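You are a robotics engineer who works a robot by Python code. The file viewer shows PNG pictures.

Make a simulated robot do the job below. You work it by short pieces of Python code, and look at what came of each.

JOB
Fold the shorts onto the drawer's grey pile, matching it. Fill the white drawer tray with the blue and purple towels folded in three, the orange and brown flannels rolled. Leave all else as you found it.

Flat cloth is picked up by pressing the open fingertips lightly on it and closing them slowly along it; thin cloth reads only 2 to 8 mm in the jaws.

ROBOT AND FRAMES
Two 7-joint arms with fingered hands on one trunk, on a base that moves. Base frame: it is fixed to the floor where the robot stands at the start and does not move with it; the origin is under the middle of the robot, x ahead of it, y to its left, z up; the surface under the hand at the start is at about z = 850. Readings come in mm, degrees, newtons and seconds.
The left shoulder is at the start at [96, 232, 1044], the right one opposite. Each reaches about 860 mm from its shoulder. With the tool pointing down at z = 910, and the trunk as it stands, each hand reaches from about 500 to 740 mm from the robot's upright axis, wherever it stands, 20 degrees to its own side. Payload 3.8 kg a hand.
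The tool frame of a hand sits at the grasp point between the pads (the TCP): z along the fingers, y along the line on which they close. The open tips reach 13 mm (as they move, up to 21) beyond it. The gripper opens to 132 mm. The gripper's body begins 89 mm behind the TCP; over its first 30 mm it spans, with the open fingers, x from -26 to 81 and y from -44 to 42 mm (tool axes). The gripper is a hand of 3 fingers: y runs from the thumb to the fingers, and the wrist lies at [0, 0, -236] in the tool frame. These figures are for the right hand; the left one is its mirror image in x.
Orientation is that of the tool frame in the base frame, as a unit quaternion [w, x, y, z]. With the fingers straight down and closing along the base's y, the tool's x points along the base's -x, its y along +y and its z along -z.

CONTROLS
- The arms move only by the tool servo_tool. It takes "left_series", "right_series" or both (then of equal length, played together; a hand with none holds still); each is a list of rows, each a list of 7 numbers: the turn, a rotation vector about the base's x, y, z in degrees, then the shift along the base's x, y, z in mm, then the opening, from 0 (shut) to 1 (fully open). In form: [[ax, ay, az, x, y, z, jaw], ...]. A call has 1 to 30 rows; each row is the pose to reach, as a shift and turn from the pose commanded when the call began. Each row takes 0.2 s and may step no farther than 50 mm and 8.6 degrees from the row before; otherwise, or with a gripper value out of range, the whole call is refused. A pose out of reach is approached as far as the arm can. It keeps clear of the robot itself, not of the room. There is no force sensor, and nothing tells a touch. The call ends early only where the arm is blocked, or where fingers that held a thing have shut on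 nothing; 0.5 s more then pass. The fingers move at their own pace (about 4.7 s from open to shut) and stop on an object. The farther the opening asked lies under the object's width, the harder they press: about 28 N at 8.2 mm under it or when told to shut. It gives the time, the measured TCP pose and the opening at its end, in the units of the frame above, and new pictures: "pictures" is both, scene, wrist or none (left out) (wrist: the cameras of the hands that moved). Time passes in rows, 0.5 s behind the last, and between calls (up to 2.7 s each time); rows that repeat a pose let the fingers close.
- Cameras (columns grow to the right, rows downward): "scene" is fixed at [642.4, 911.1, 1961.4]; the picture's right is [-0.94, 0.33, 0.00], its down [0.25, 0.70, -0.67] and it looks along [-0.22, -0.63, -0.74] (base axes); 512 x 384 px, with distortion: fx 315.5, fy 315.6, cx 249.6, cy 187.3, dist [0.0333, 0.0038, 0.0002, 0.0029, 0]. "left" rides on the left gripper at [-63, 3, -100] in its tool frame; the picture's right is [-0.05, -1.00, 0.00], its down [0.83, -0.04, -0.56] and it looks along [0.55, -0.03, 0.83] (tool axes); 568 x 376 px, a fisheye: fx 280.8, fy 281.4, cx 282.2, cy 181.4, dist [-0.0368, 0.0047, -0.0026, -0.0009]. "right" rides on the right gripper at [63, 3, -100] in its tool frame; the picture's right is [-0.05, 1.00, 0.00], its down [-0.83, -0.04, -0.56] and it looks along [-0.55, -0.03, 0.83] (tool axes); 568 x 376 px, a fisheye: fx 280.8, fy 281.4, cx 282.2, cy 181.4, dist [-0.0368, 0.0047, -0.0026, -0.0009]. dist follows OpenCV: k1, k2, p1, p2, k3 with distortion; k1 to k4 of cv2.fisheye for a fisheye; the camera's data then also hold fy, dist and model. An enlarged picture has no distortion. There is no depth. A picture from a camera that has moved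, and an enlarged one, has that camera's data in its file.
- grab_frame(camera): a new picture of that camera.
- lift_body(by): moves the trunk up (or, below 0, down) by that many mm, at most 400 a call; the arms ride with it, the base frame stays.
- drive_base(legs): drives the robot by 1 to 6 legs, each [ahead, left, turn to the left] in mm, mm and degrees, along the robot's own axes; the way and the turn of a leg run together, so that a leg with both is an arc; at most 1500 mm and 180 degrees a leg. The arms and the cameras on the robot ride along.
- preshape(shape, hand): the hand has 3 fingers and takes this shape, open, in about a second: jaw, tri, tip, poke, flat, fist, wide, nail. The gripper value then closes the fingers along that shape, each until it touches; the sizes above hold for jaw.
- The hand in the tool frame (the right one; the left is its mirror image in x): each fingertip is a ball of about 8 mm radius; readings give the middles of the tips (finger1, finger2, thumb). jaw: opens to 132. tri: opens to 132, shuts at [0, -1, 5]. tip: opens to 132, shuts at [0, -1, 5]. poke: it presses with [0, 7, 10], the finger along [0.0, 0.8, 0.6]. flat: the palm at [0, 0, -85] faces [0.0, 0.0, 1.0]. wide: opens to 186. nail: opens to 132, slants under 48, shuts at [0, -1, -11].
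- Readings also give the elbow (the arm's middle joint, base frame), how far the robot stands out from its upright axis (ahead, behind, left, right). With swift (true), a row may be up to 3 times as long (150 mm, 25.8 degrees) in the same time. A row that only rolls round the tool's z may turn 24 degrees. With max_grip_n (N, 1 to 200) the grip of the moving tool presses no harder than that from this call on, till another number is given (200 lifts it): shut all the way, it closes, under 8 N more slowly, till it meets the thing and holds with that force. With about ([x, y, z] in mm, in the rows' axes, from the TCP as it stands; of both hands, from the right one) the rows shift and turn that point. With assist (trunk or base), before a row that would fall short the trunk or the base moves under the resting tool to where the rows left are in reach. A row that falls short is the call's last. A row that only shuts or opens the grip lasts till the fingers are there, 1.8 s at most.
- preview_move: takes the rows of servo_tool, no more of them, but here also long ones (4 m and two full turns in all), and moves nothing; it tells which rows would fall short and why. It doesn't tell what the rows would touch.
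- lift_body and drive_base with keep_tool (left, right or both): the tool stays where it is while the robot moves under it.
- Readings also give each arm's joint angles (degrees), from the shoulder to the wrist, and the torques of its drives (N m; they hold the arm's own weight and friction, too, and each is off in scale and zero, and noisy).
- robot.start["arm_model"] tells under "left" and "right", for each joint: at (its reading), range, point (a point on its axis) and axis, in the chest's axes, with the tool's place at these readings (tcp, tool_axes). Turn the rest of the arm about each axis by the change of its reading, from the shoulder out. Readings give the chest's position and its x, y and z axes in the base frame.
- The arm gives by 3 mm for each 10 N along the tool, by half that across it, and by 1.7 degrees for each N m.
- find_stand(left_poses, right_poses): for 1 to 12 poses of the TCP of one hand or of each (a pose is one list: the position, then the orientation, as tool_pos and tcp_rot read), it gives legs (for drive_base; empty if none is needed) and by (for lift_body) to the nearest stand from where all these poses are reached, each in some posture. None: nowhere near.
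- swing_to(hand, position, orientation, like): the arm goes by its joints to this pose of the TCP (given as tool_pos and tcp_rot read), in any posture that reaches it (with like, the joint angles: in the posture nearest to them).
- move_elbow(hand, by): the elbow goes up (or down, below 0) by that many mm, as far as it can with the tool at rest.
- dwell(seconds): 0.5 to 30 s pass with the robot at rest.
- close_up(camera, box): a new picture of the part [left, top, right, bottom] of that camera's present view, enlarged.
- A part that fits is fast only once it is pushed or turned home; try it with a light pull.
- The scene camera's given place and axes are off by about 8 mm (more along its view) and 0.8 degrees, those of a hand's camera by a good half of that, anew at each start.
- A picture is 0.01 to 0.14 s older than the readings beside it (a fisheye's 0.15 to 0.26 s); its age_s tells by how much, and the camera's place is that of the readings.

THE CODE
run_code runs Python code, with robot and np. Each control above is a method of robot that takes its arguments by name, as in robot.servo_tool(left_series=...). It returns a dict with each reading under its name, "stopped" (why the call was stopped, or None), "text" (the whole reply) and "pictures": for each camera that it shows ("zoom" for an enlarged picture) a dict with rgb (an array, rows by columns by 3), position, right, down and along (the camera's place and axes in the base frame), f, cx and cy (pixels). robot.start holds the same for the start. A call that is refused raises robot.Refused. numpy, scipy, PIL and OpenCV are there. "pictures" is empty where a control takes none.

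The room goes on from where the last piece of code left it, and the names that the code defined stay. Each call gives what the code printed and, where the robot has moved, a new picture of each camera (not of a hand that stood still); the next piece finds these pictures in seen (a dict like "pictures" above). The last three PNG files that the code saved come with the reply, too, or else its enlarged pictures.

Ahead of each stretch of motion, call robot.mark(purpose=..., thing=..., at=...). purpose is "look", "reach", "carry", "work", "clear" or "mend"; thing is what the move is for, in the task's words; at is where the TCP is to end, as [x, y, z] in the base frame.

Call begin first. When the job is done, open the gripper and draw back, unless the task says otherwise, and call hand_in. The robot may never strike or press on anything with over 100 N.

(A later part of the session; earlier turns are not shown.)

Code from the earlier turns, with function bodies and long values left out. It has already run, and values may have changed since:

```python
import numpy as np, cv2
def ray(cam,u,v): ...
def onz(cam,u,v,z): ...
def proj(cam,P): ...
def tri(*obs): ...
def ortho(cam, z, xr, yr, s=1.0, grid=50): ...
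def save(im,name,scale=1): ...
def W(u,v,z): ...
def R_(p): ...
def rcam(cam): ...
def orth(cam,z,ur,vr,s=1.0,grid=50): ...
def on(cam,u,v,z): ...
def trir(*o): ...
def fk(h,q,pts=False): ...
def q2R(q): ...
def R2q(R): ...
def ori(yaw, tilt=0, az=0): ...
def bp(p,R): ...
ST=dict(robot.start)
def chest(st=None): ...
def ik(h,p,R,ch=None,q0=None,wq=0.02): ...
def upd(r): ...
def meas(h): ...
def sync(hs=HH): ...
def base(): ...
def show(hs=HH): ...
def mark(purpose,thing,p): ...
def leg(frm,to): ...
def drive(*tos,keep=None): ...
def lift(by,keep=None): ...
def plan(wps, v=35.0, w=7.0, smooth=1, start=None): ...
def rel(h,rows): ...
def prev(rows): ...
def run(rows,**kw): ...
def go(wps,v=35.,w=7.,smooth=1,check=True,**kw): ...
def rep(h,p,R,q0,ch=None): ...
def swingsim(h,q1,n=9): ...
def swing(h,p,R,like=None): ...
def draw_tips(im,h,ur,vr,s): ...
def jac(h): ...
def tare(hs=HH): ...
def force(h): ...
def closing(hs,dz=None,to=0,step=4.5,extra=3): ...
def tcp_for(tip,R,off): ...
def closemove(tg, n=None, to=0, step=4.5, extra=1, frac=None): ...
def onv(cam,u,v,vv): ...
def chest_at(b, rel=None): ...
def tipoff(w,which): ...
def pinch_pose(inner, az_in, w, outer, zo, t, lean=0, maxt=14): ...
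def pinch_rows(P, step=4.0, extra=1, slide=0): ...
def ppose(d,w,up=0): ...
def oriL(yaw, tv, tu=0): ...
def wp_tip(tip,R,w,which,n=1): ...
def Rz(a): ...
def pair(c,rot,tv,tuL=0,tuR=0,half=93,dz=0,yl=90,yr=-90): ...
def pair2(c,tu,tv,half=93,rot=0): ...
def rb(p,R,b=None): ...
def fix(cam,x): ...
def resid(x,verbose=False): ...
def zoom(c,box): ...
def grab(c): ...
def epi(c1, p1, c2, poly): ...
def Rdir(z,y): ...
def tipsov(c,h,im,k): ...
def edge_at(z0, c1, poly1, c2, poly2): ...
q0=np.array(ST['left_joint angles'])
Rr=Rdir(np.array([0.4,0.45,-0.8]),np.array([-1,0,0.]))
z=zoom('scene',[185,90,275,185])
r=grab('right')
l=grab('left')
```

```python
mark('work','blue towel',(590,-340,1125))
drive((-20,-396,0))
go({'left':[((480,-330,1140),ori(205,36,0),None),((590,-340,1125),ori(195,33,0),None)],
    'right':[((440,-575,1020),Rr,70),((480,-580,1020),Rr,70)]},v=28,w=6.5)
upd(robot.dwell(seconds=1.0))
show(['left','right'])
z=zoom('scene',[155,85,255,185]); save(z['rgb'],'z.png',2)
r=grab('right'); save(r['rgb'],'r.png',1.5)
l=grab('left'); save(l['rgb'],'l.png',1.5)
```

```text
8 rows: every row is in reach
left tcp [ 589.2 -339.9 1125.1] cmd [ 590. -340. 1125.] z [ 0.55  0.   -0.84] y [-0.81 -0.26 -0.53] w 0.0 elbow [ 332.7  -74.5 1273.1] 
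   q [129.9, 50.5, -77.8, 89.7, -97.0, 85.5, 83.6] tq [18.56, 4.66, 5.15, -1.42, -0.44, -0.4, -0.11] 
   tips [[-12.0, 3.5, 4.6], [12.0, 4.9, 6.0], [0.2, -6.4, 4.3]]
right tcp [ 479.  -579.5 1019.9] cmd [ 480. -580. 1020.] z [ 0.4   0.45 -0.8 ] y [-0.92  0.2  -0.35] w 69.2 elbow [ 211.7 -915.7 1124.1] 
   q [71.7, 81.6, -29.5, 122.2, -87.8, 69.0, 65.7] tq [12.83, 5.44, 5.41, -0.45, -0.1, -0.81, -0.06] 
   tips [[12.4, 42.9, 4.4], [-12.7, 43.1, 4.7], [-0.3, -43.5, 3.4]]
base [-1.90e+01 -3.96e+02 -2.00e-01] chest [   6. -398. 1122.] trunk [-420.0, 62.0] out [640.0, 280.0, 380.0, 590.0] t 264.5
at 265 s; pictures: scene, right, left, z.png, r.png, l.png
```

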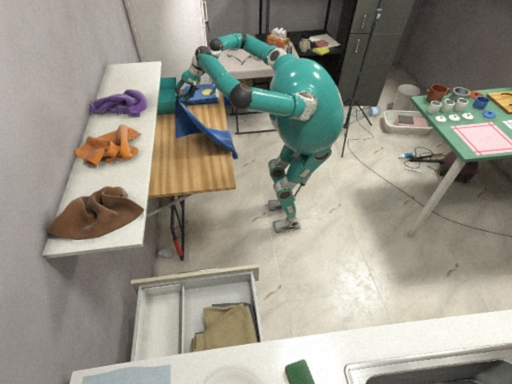

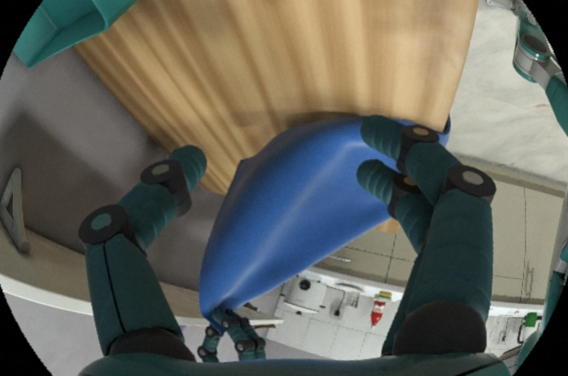

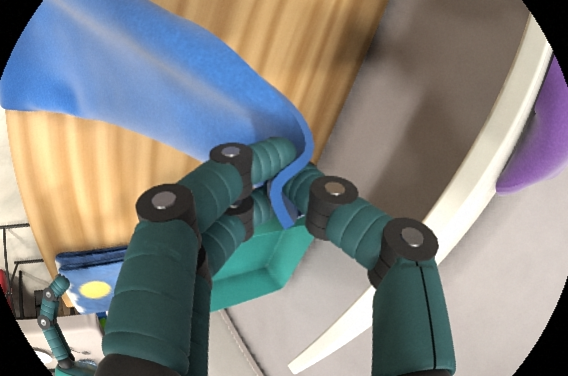

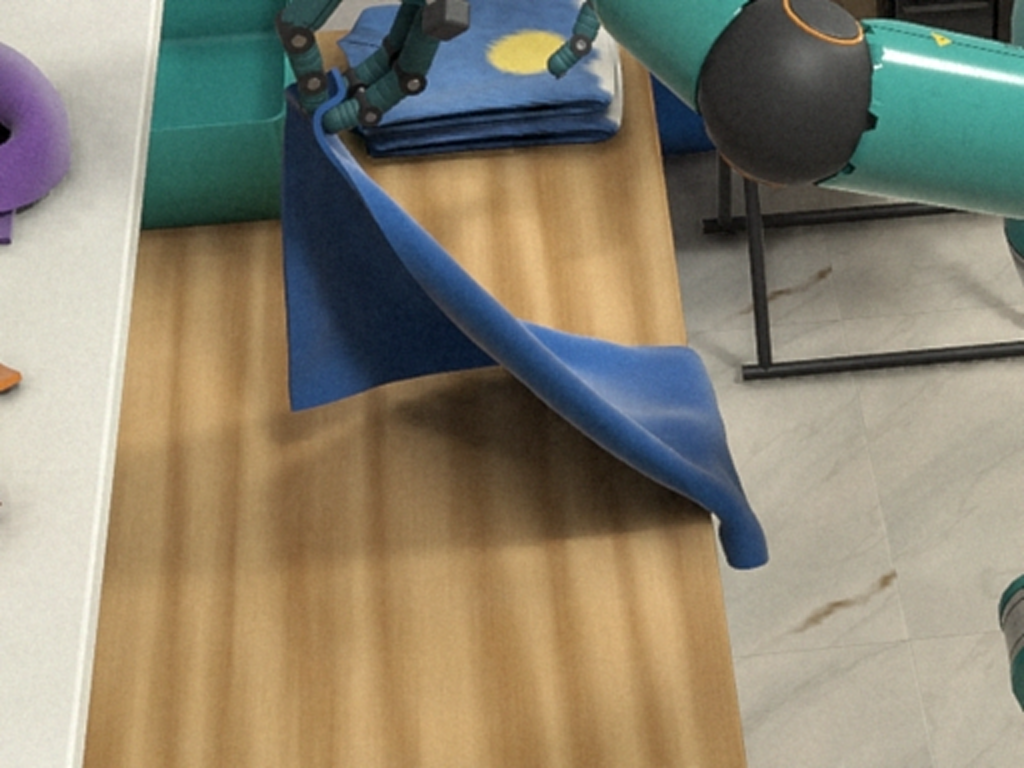

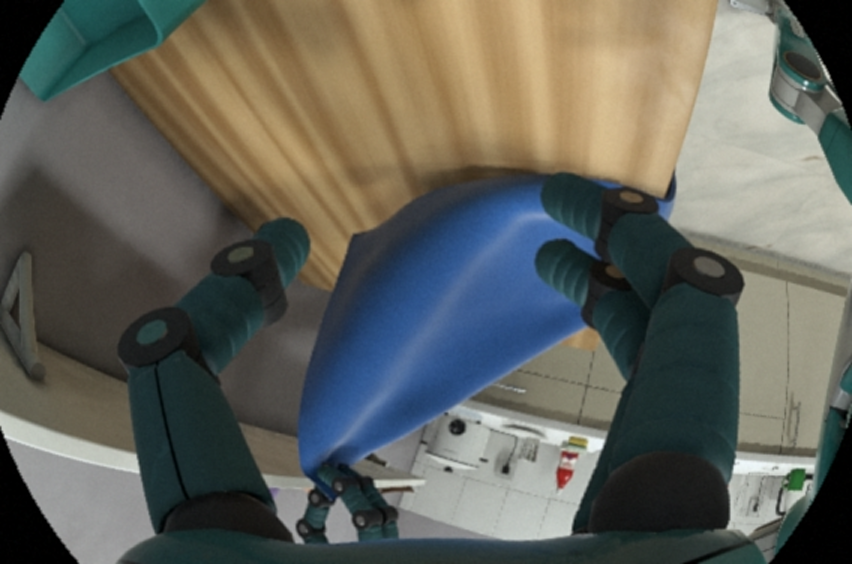

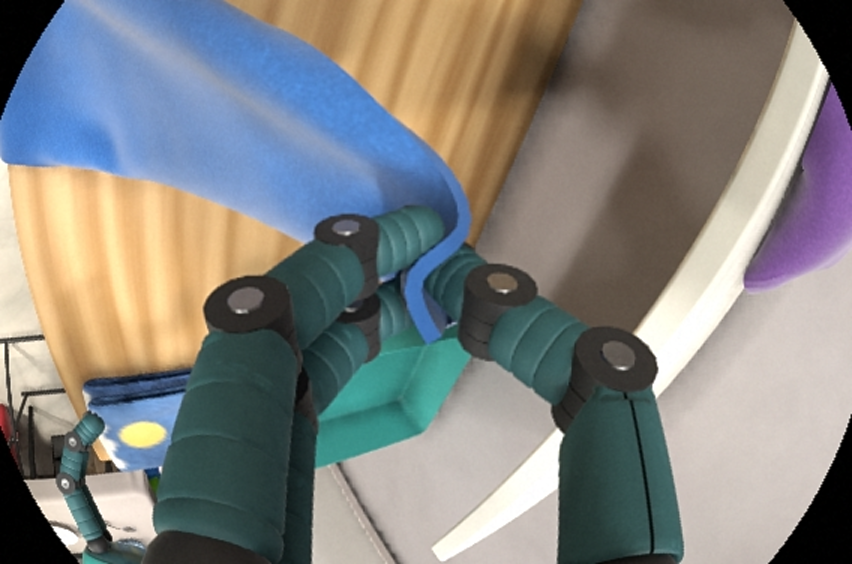

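```python
mark('work','blue towel',(625,-95,925))
go({'left':[((597,-325,1102),ori(192,32,0),None),((605,-260,1085),ori(188,30,0),None),((612,-195,1048),ori(185,28,0),None),((620,-138,992),ori(182,25,0),None),((625,-95,925),ori(180,22,0),None)],
    'right':[((485,-570,1020),Rr,70),((500,-540,1015),Rr,70),((515,-510,1010),Rr,70),((530,-480,1000),Rr,70),((545,-450,990),Rdir(np.array([0.35,0.25,-0.9]),np.array([-1,0,0.])),70)]},v=25,w=6.5)
show(['left','right'])
z=zoom('scene',[150,110,250,205]); save(z['rgb'],'z.png',2)
r=grab('right'); save(r['rgb'],'r.png',1.5)
l=grab('left'); save(l['rgb'],'l.png',1.5)
```

```text
17 rows: every row is in reach
left tcp [624.4 -95.3 925.2] cmd [625. -95. 925.] z [ 0.38 -0.   -0.93] y [-0.93  0.   -0.38] w 0.0 elbow [ 282.7   60.6 1179.2] 
   q [104.7, 73.1, -83.3, 87.8, -94.7, 65.0, 41.0] tq [17.88, 5.61, 5.63, -0.35, -0.29, -0.44, -0.06] 
   tips [[-12.0, 3.5, 4.6], [12.0, 4.9, 6.0], [0.2, -6.4, 4.3]]
right tcp [ 544.4 -450.3  990.4] cmd [ 545. -450.  990.] z [ 0.35  0.25 -0.9 ] y [-0.94  0.1  -0.34] w 69.2 elbow [ 344.7 -769.4 1113.9] 
   q [96.0, 50.1, -50.9, 102.2, -105.2, 86.8, 72.8] tq [19.03, 3.01, 5.31, 0.76, -0.23, -0.52, -0.04] 
   tips [[12.4, 42.9, 4.4], [-12.7, 43.1, 4.7], [-0.3, -43.5, 3.4]]
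base [-1.900e+01 -3.961e+02 -2.000e-01] chest [   6. -398. 1122.] trunk [-420.0, 62.0] out [680.0, 280.0, 530.0, 440.0] t 269.5
at 270 s; pictures: scene, right, left, z.png, r.png, l.png
```

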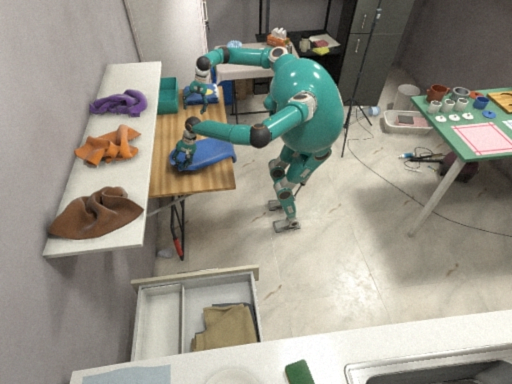

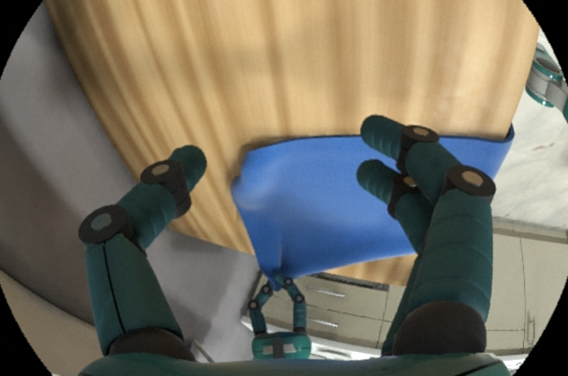

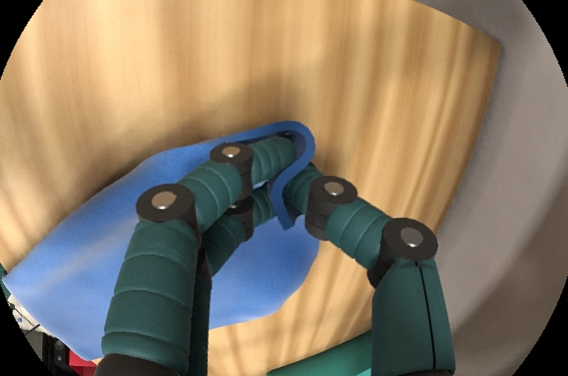

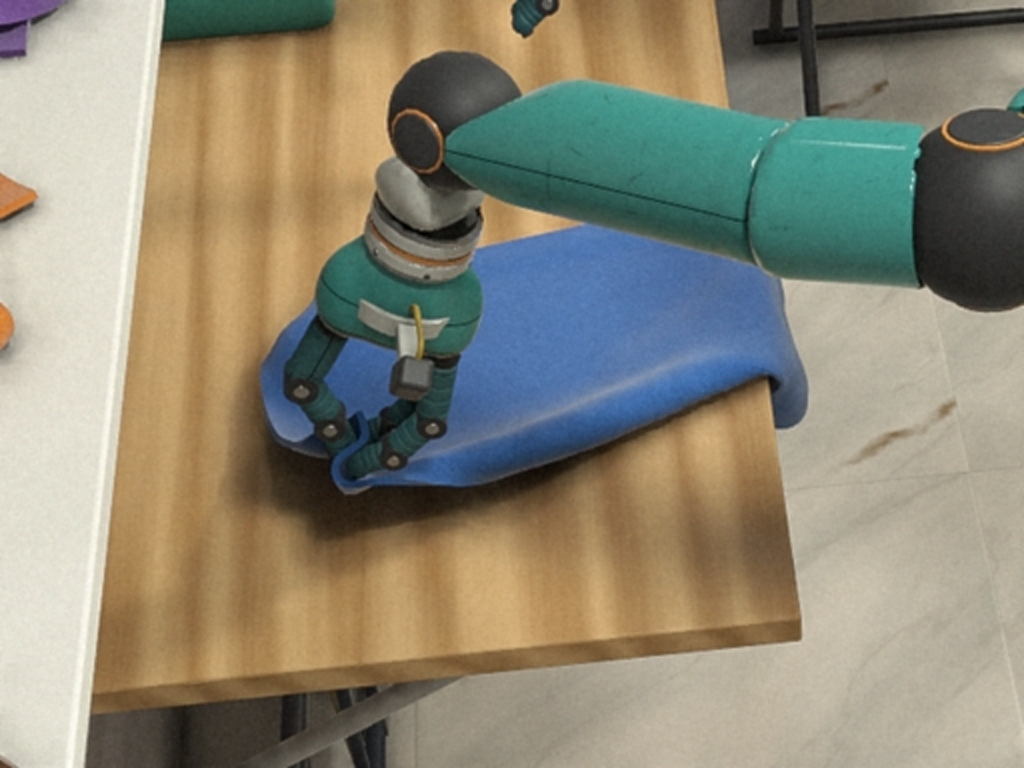

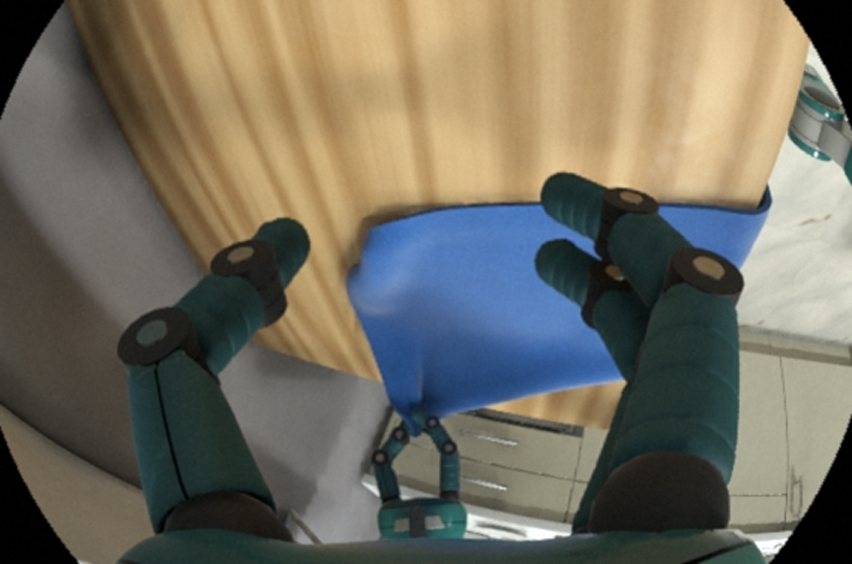

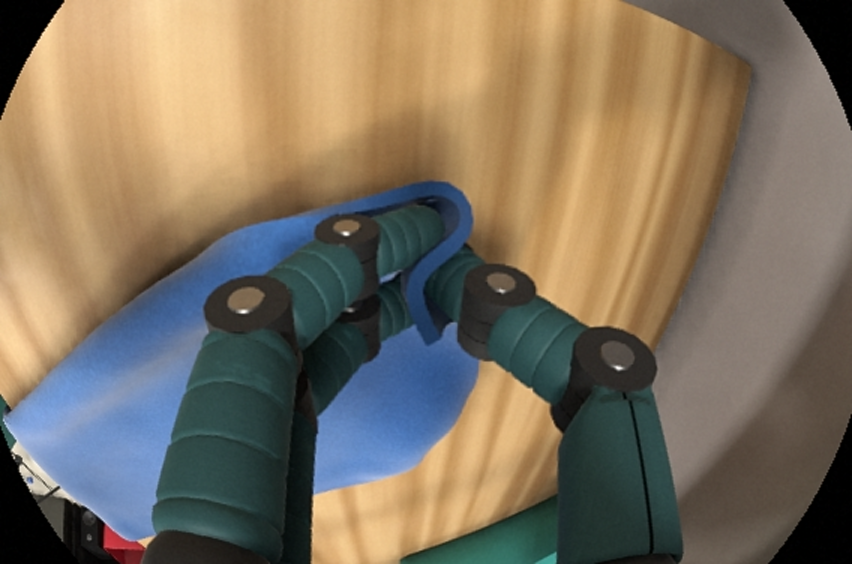

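```python
b=zoom('right',[205,120,325,240]); save(b['rgb'],'b.png',1.5)
c=zoom('left',[200,190,360,350]); save(c['rgb'],'c.png',1.5)
o=orth(r,855,(330,750),(-420,0),2.0,50); save(o,'o.png',1)
```

```text
at 270 s; pictures: b.png, c.png, o.png
```

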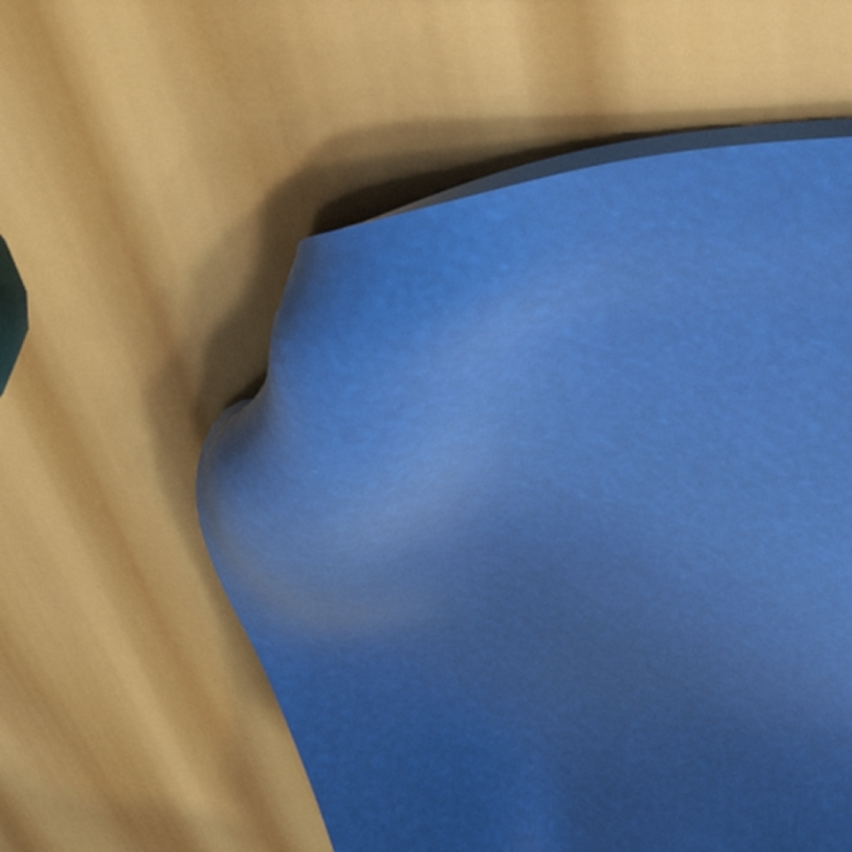

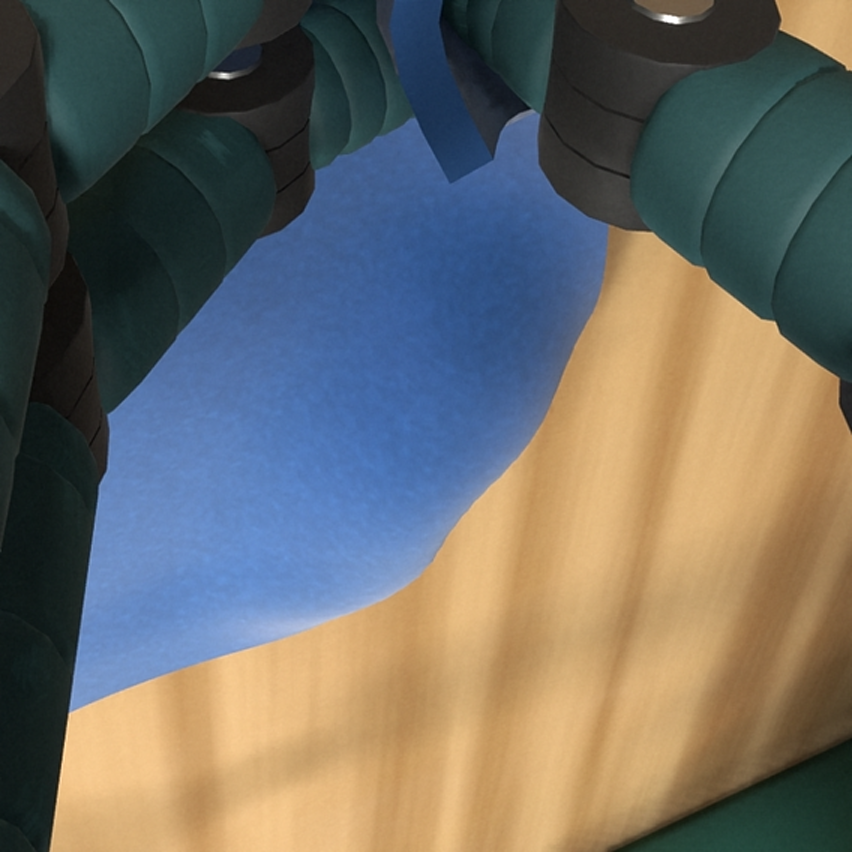

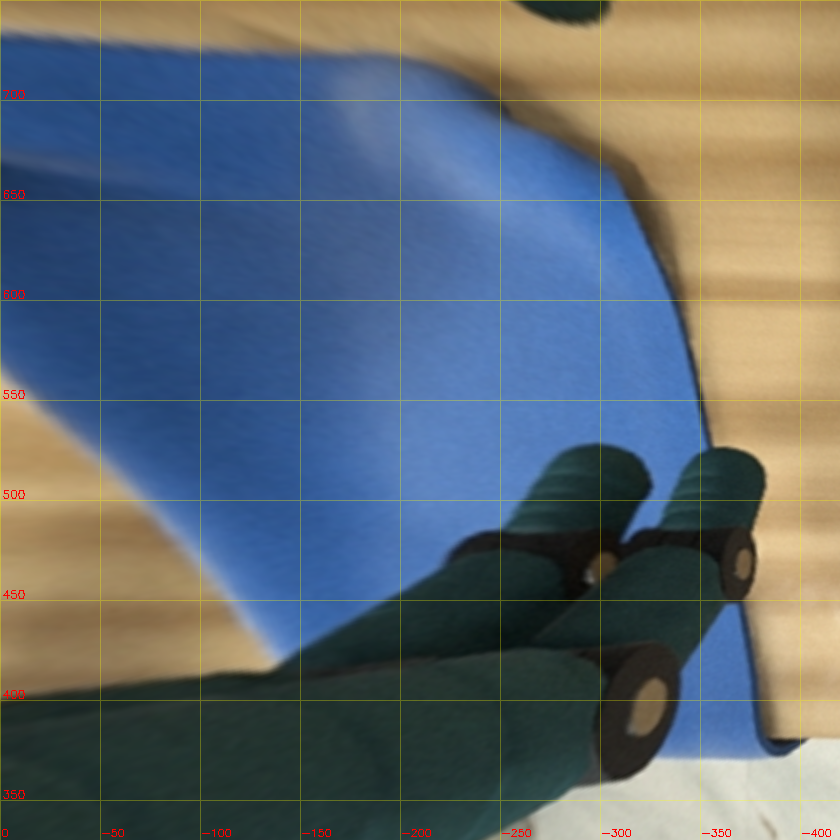

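```python
print('corner',trir((b,302/1.5,240/1.5),(c,432/1.5,562/1.5)))
z0=zoom('scene',[155,85,255,185])
for zz in [870,880,895]: print('old C',on(z0,293/2,410/2,zz))
print('old mid',on(z0,525/2,322/2,862),on(z0,697/2,350/2,855))
print('now',[on(b,x/1.5,y/1.5,zz) for x,y,zz in [(850,135,856),(600,168,858),(420,207,864),(302,240,868),(265,385,868),(200,480,870)]])
b2=zoom('right',[232,135,282,185]); save(b2['rgb'],'b.png',1.5)
b3=zoom('right',[470,100,530,160]); save(b3['rgb'],'b3.png',1.2)
z=zoom('scene',[160,135,210,180]); save(z['rgb'],'z.png',2)
```

```text
corner (array([ 658.4, -314.7,  864.4]), array([0.1, 0.1]))
old C [ 654.7 -364.1  870. ]
old C [ 652.9 -351.5  880. ]
old C [ 650.3 -332.5  895. ]
old mid [ 489.3 -451.2  862. ] [ 367.9 -409.3  855. ]
now [array([ 562. , -345.8,  856. ]), array([ 602.4, -334.6,  858. ]), array([ 633.3, -326.5,  864. ]), array([ 655.7, -318.6,  868. ]), array([ 675.5, -276.5,  868. ]), array([ 699.9, -243.3,  870. ])]
at 270 s; pictures: b.png, b3.png, z.png
```

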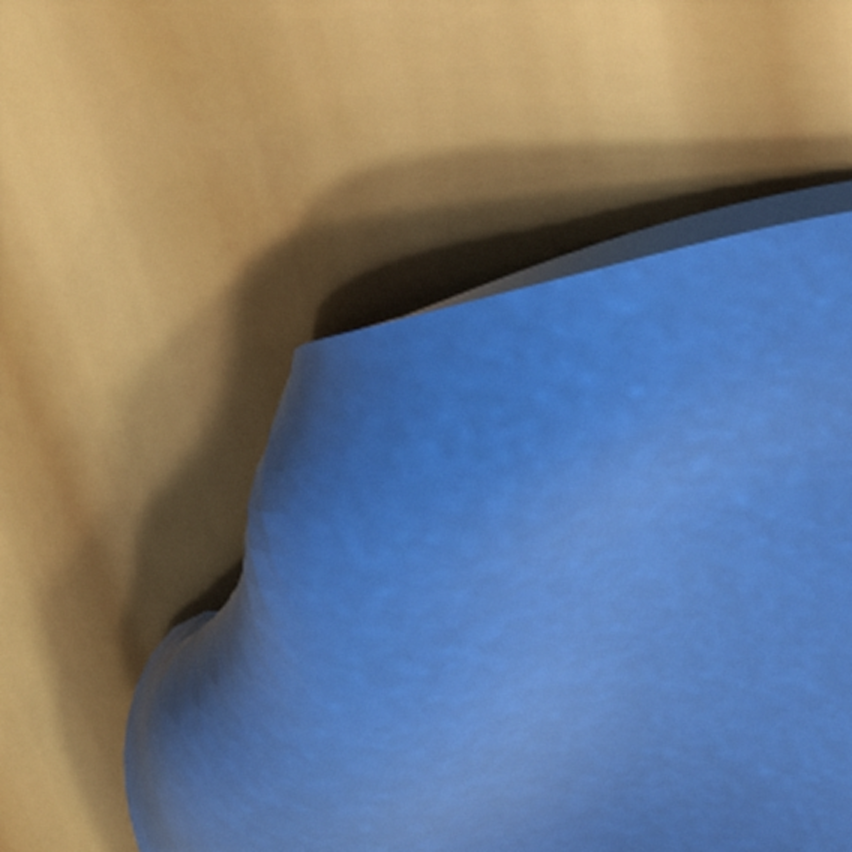

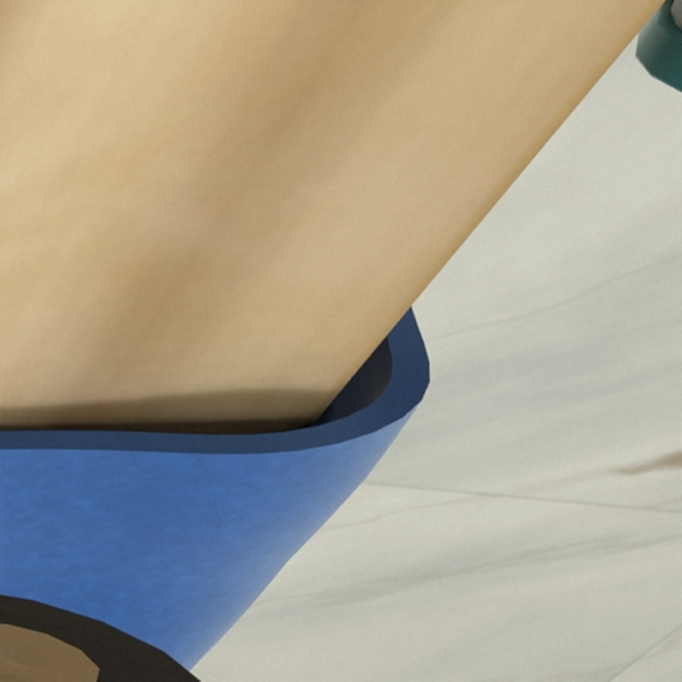

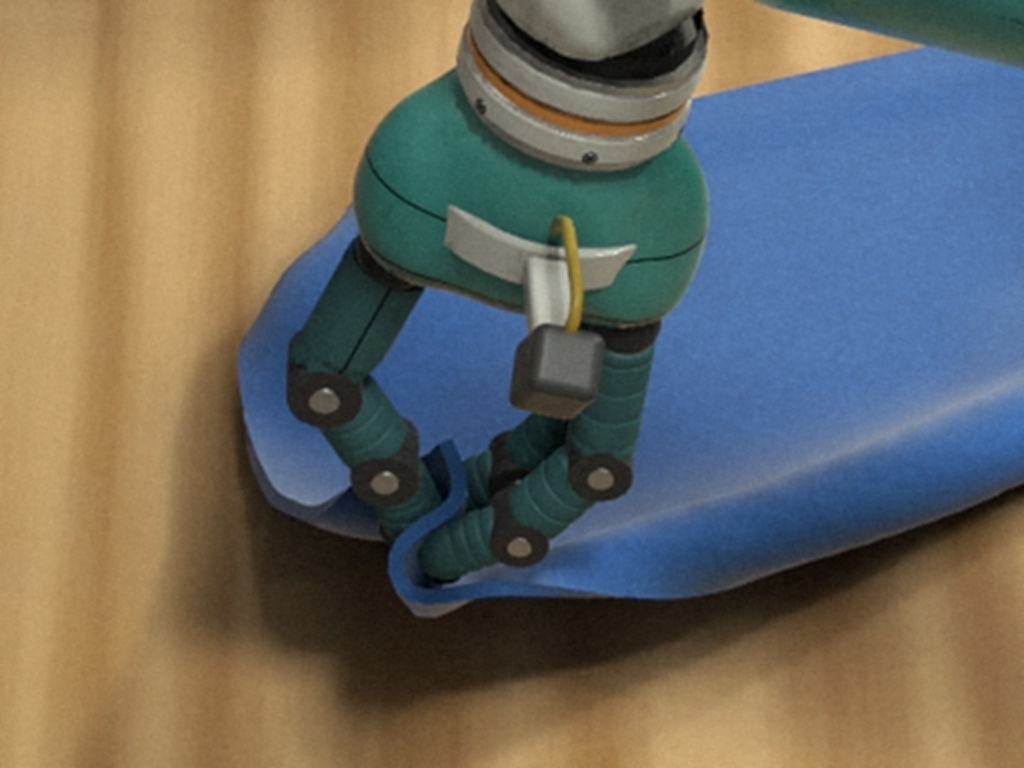

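```python
mark('reach','blue towel',(640,-300,910))
lift(-90,keep='both')
go({'left':[((595,-88,920),ori(180,15,0),None),((565,-85,915),ori(180,10,0),None)],
    'right':[((590,-380,960),Rdir(np.array([0.2,0.15,-0.95]),np.array([-0.98,-0.15,0.])),70),((625,-310,925),ori(195,8,0),70)]},v=25,w=6.5)
show(['left','right'])
z=zoom('scene',[150,110,250,205]); save(z['rgb'],'z.png',2)
r=grab('right'); save(r['rgb'],'r.png',1.5)
l=grab('left'); save(l['rgb'],'l.png',1.5)
```

```text
8 rows: every row is in reach
left tcp [565.4 -84.6 914.4] cmd [565. -85. 915.] z [ 0.18 -0.   -0.98] y [-0.98 -0.   -0.18] w 0.0 elbow [ 277.    79.7 1113.1] 
   q [121.5, 83.2, -77.3, 94.1, -82.6, 87.4, 39.2] tq [15.54, 2.93, 5.25, -0.23, -0.03, -0.38, -0.06] 
   tips [[-12.0, 3.5, 4.6], [12.0, 4.9, 6.0], [0.2, -6.4, 4.3]]
right tcp [ 625.3 -309.5  924.6] cmd [ 625. -310.  925.] z [ 0.14  0.   -0.99] y [-0.96 -0.26 -0.14] w 69.2 elbow [ 365.2 -494.8 1094.9] 
   q [133.3, 8.8, -61.7, 24.7, -102.7, 97.2, 28.7] tq [22.51, 4.32, 1.91, 1.79, -0.13, -0.23, -0.02] 
   tips [[12.4, 42.9, 4.4], [-12.7, 43.1, 4.7], [-0.3, -43.5, 3.4]]
base [-1.890e+01 -3.961e+02 -2.000e-01] chest [  31. -398. 1029.] trunk [-330.0, 152.0] out [710.0, 280.0, 550.0, 310.0] t 273.9
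at 274 s; pictures: scene, right, left, z.png, r.png, l.png
```

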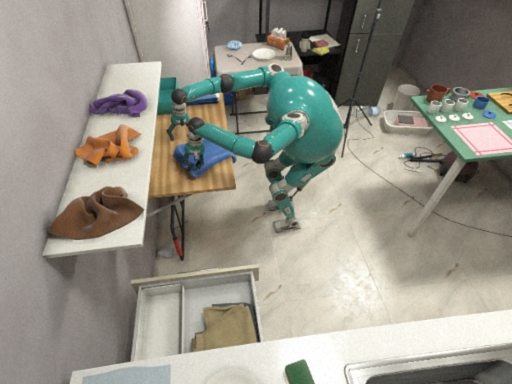

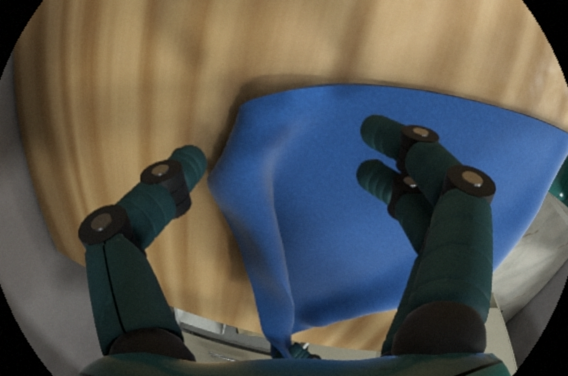

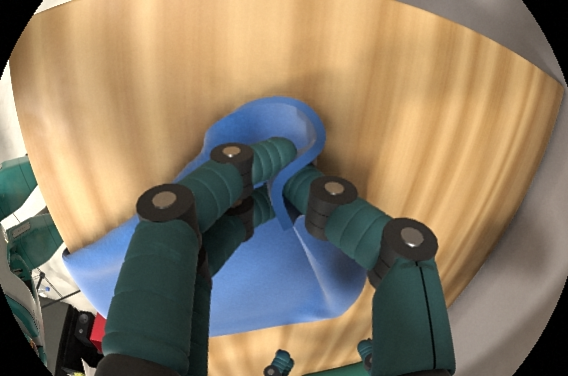

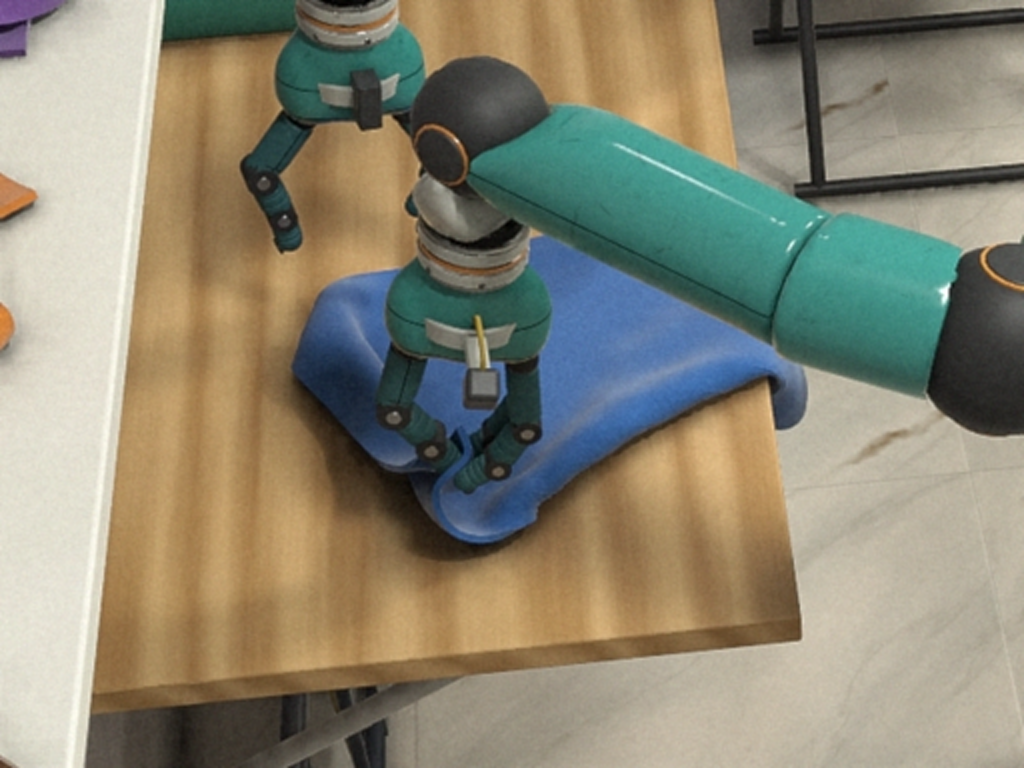

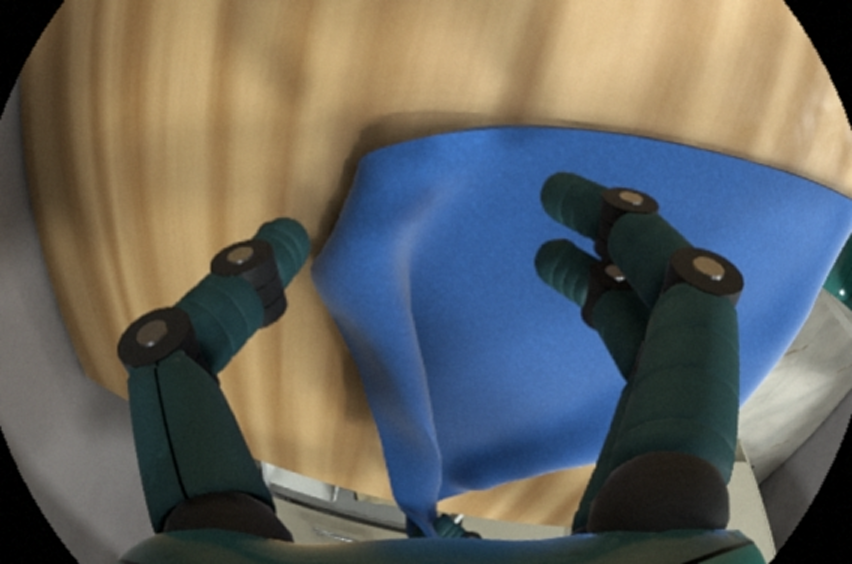

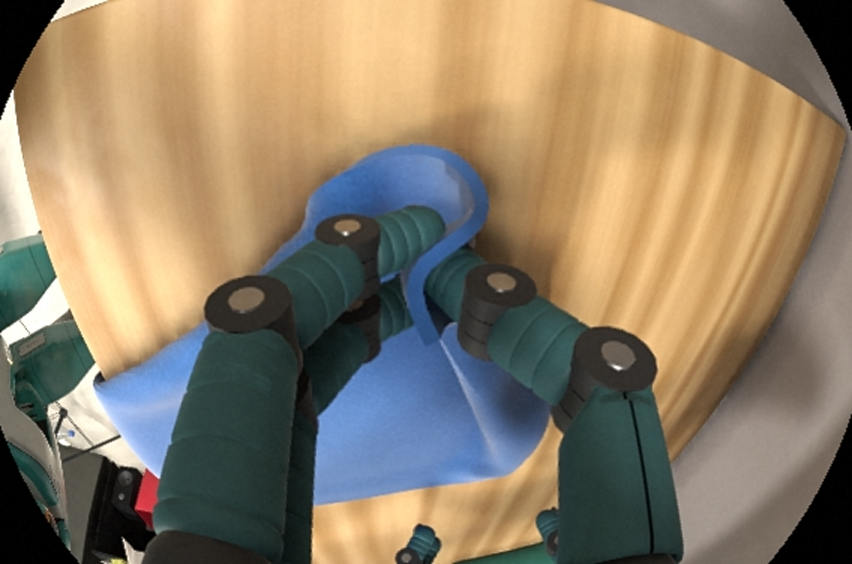

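```python
o=orth(r,860,(500,740),(-400,-140),3.2,20); save(o,'o.png',1)
print(tipoff(70,'fingers'),tipoff(70,'thumb'))
R1=ori(195,25,10)
print(wp_tip(np.array([612,-303,863.]),R1,70,'fingers'))
```

```text
[ 0.  43.   4.8] [  0. -44.   4.]
(array([ 647.58459997, -292.91996372,  885.45371046]), array([[ 0.25077729, -0.87400812,  0.41619774],
       [-0.96734381, -0.24261147,  0.07338689],
       [ 0.03683361, -0.42101007, -0.90630779]]), 70, 1)
at 274 s; pictures: o.png
```

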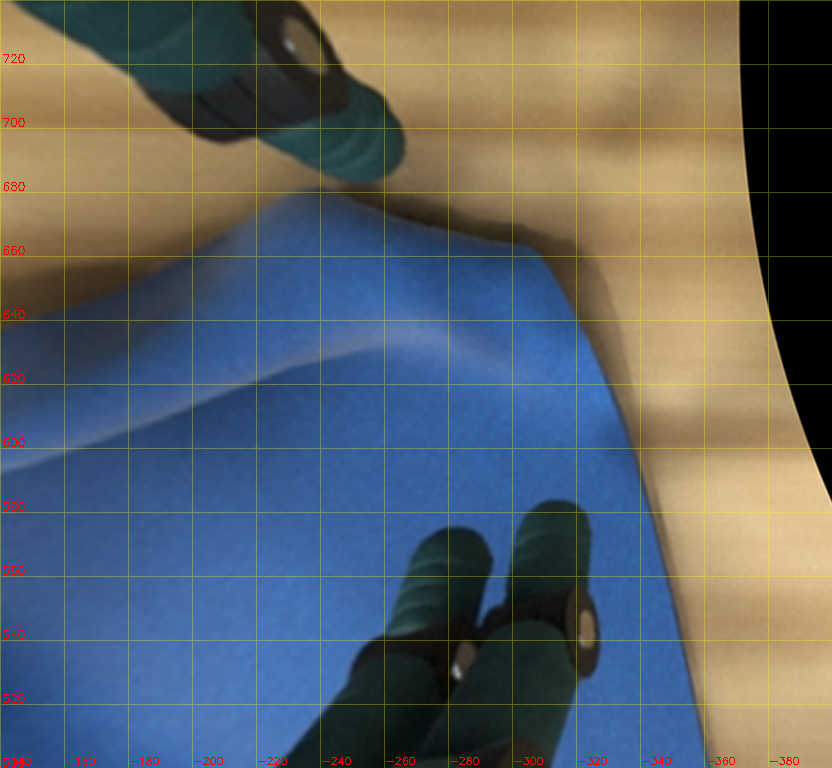

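```python
mark('mend','blue towel',(583,-307,886))
tare()
go({'right':[wp_tip(np.array([608,-305,880.]),R1,70,'fingers',2),wp_tip(np.array([607,-305,863.5]),R1,70,'fingers',3),wp_tip(np.array([545,-319,863.5]),R1,70,'fingers',6)]},v=25,w=6.5,smooth=0)
show(['right']); print(force('right'))
z=zoom('scene',[150,110,250,205]); save(z['rgb'],'z.png',2)
r=grab('right'); save(r['rgb'],'r.png',1.5)
o=orth(r,858,(500,740),(-400,-140),3.2,20); save(o,'o.png',1)
```

```text
12 rows: every row is in reach
right tcp [ 581.  -309.4  886.4] cmd [ 580.6 -308.9  886. ] z [ 0.41  0.08 -0.91] y [-0.87 -0.24 -0.42] w 70.0 elbow [ 400.2 -610.4 1049. ] 
   q [120.7, 27.6, -65.5, 80.8, -113.2, 90.4, 62.1] tq [19.49, 2.26, 4.07, 0.47, 0.21, 0.45, -0.17] 
   tips [[12.0, 43.3, 6.1], [-13.0, 42.6, 6.2], [-0.3, -43.5, 3.4]]
base [-1.89e+01 -3.96e+02 -2.00e-01] chest [  31. -398. 1029.] trunk [-330.0, 152.0] out [650.0, 280.0, 550.0, 300.0] t 277.2
[-1.2 -2.9  3.7]
at 278 s; pictures: scene, right, z.png, r.png, o.png
```

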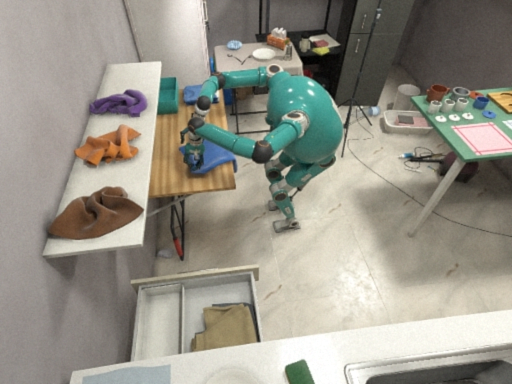

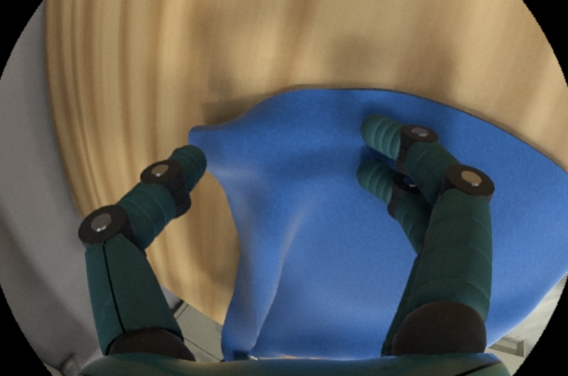

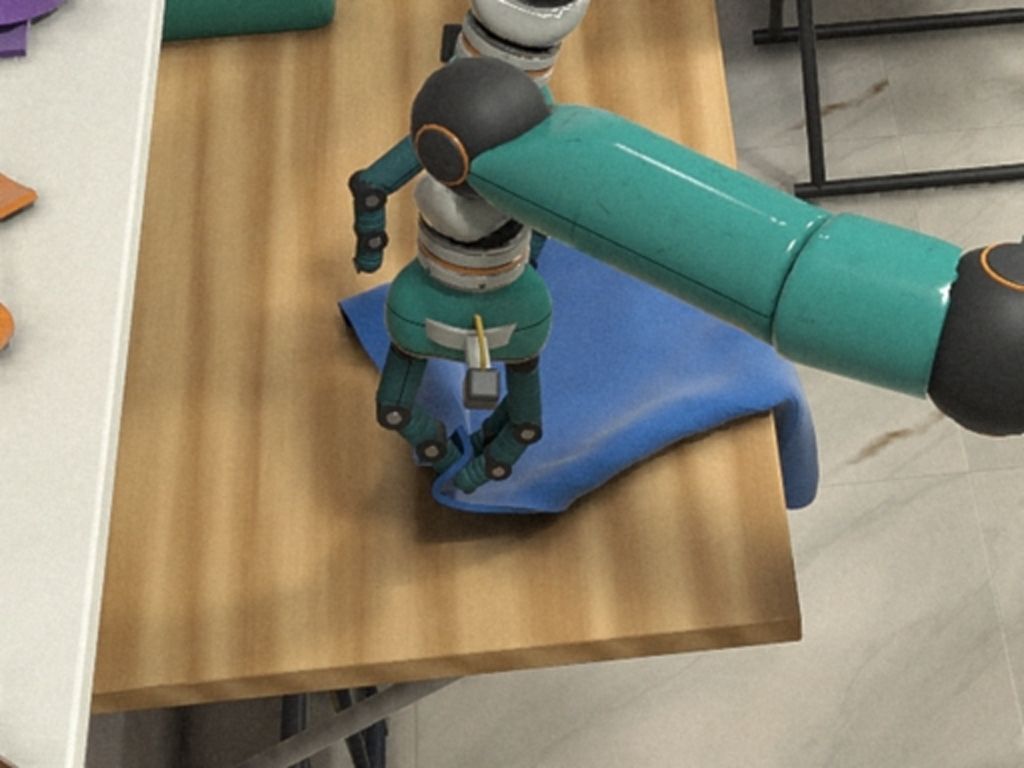

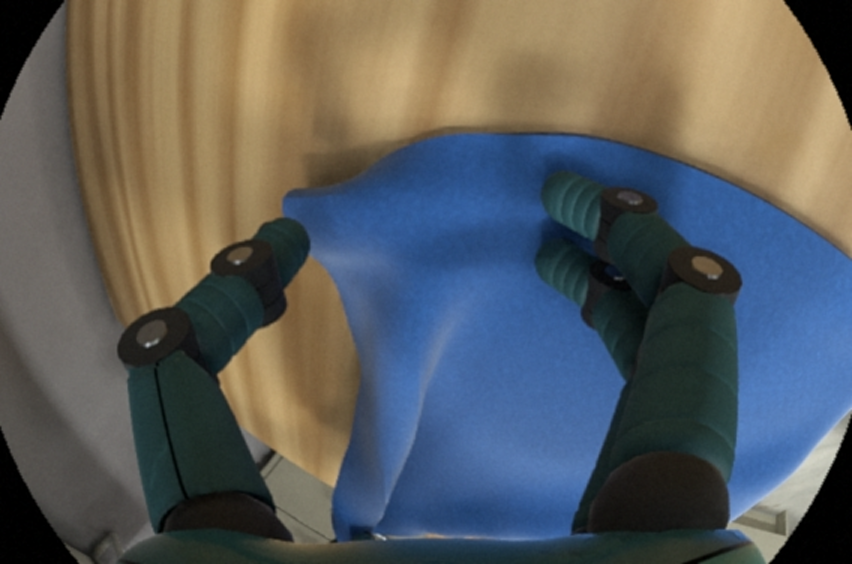

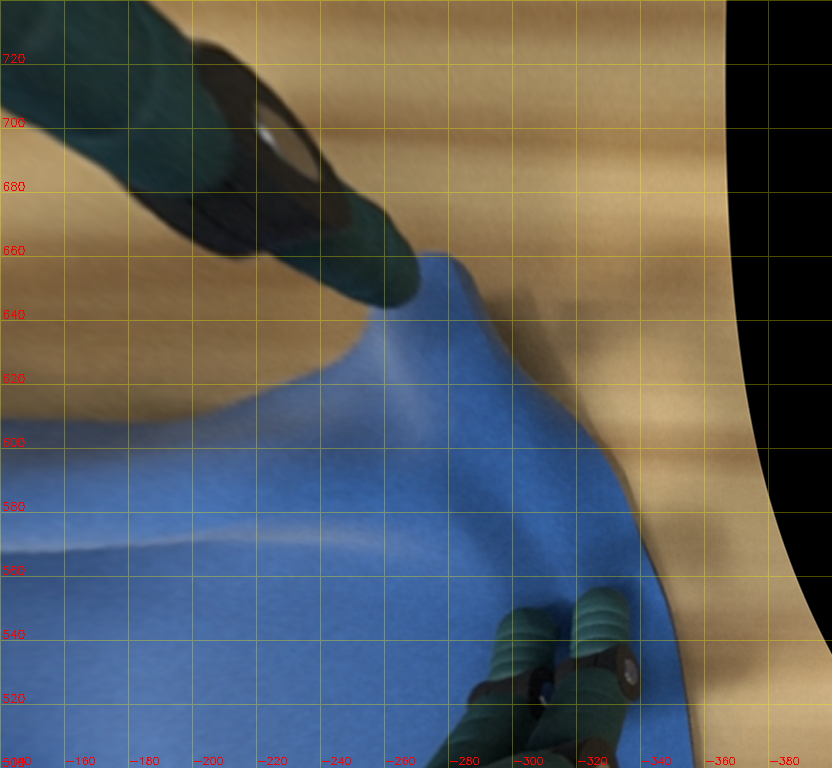

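```python
z=zoom('scene',[172,138,202,165]); save(z['rgb'],'z.png',2)
b=zoom('right',[165,75,305,215]); save(b['rgb'],'b.png',1.5)
c=zoom('left',[260,200,420,360]); save(c['rgb'],'c.png',1.5)
```

```text
at 279 s; pictures: z.png, b.png, c.png
```

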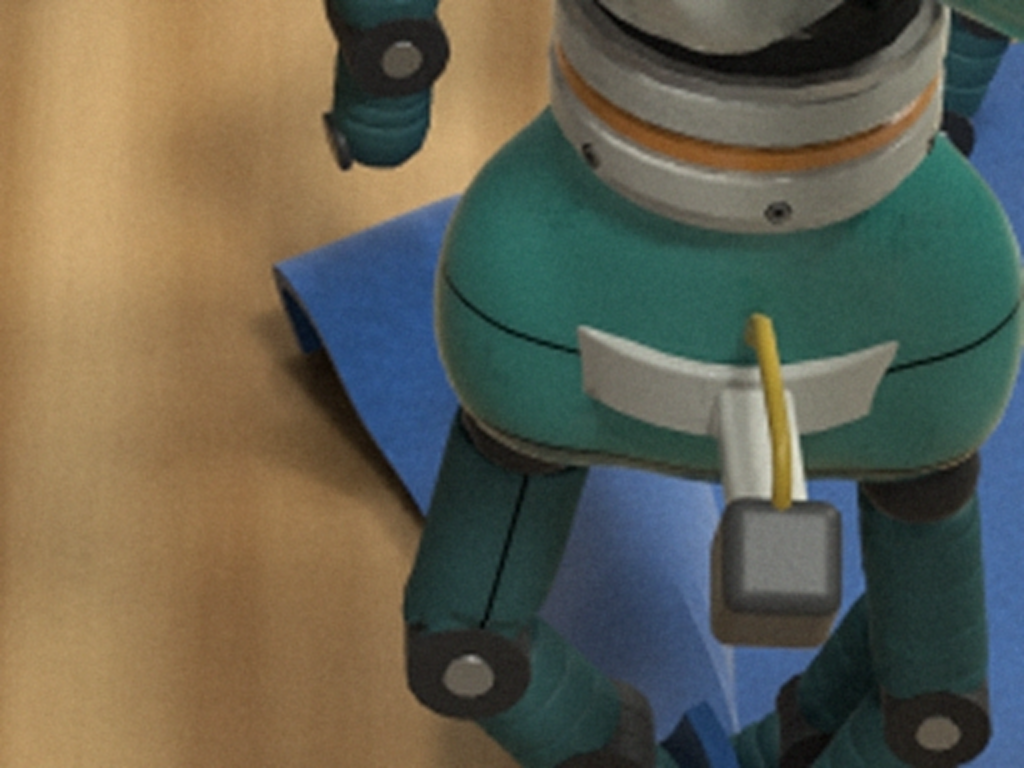

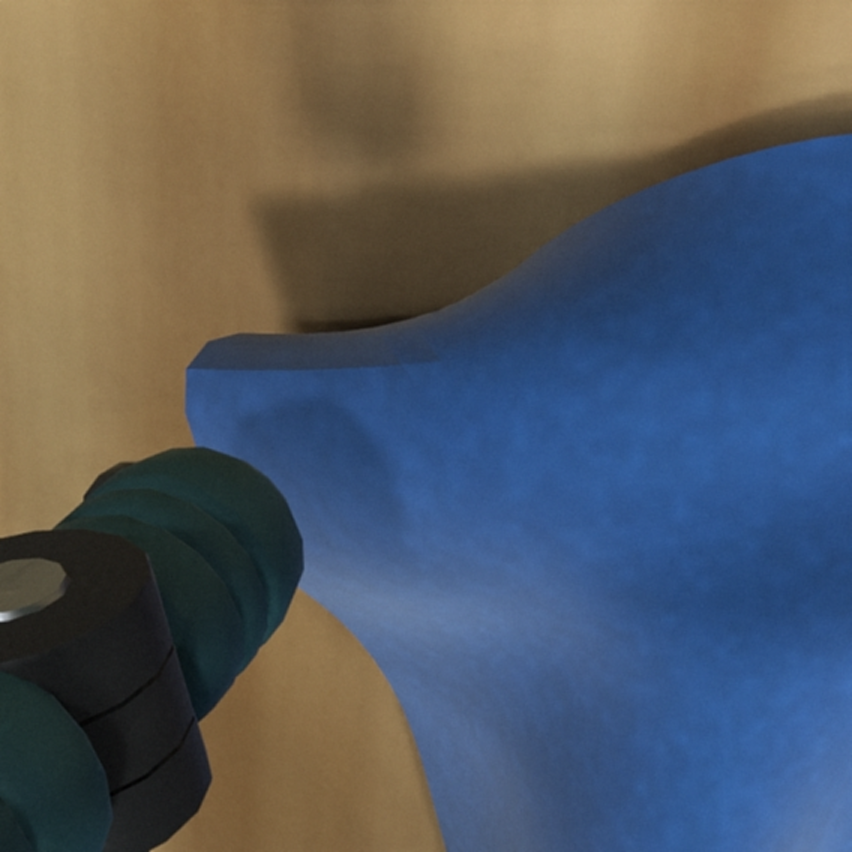

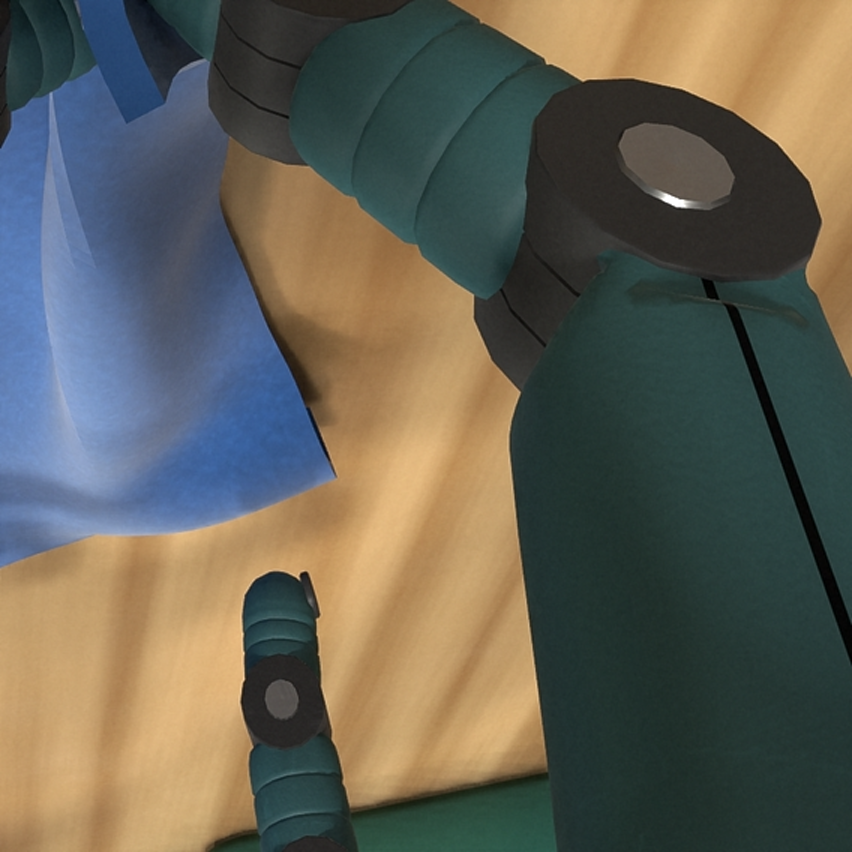

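```python
mark('mend','blue towel',(610,-45,905))
go({'left':[(None,None,None),((590,-65,910),None,None),((612,-42,905),None,None)],
    'right':[wp_tip(np.array([545,-319,885.]),R1,70,'fingers',2),((600,-290,915),ori(190,18,5),70),((615,-270,925),ori(185,12,0),70)]},v=18,w=6.5,smooth=0)
show(['left','right'])
z=zoom('scene',[160,125,230,190]); save(z['rgb'],'z.png',2)
r=grab('right'); save(r['rgb'],'r.png',1.5)
o=orth(r,857,(500,740),(-380,-120),3.2,20); save(o,'o.png',1)
```

```text
6 rows: every row is in reach
left tcp [612.6 -41.3 903.9] cmd [612. -42. 905.] z [ 0.18 -0.   -0.98] y [-0.98 -0.   -0.18] w 0.0 elbow [ 294.7   66.8 1103.2] 
   q [119.3, 79.1, -77.5, 78.5, -83.6, 86.5, 27.2] tq [17.0, 4.65, 5.69, 0.26, -0.11, -0.45, 0.0] 
   tips [[-12.0, 3.5, 4.6], [12.0, 4.9, 6.0], [0.2, -6.4, 4.3]]
right tcp [ 613.9 -270.2  924.5] cmd [ 615. -270.  925.] z [ 0.2   0.   -0.98] y [-0.97 -0.1  -0.2 ] w 70.5 elbow [ 355.1 -473.4 1094.9] 
   q [134.6, 4.9, -62.8, 25.2, -104.0, 94.5, 42.9] tq [22.3, 4.28, 2.01, 1.29, -0.25, -0.31, -0.04] 
   tips [[12.0, 43.3, 6.1], [-11.8, 43.1, 5.1], [-0.3, -43.5, 3.4]]
base [-1.90e+01 -3.96e+02 -2.00e-01] chest [  31. -398. 1029.] trunk [-330.0, 152.0] out [700.0, 280.0, 530.0, 310.0] t 280.6
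at 281 s; pictures: scene, right, left, z.png, r.png, o.png
```

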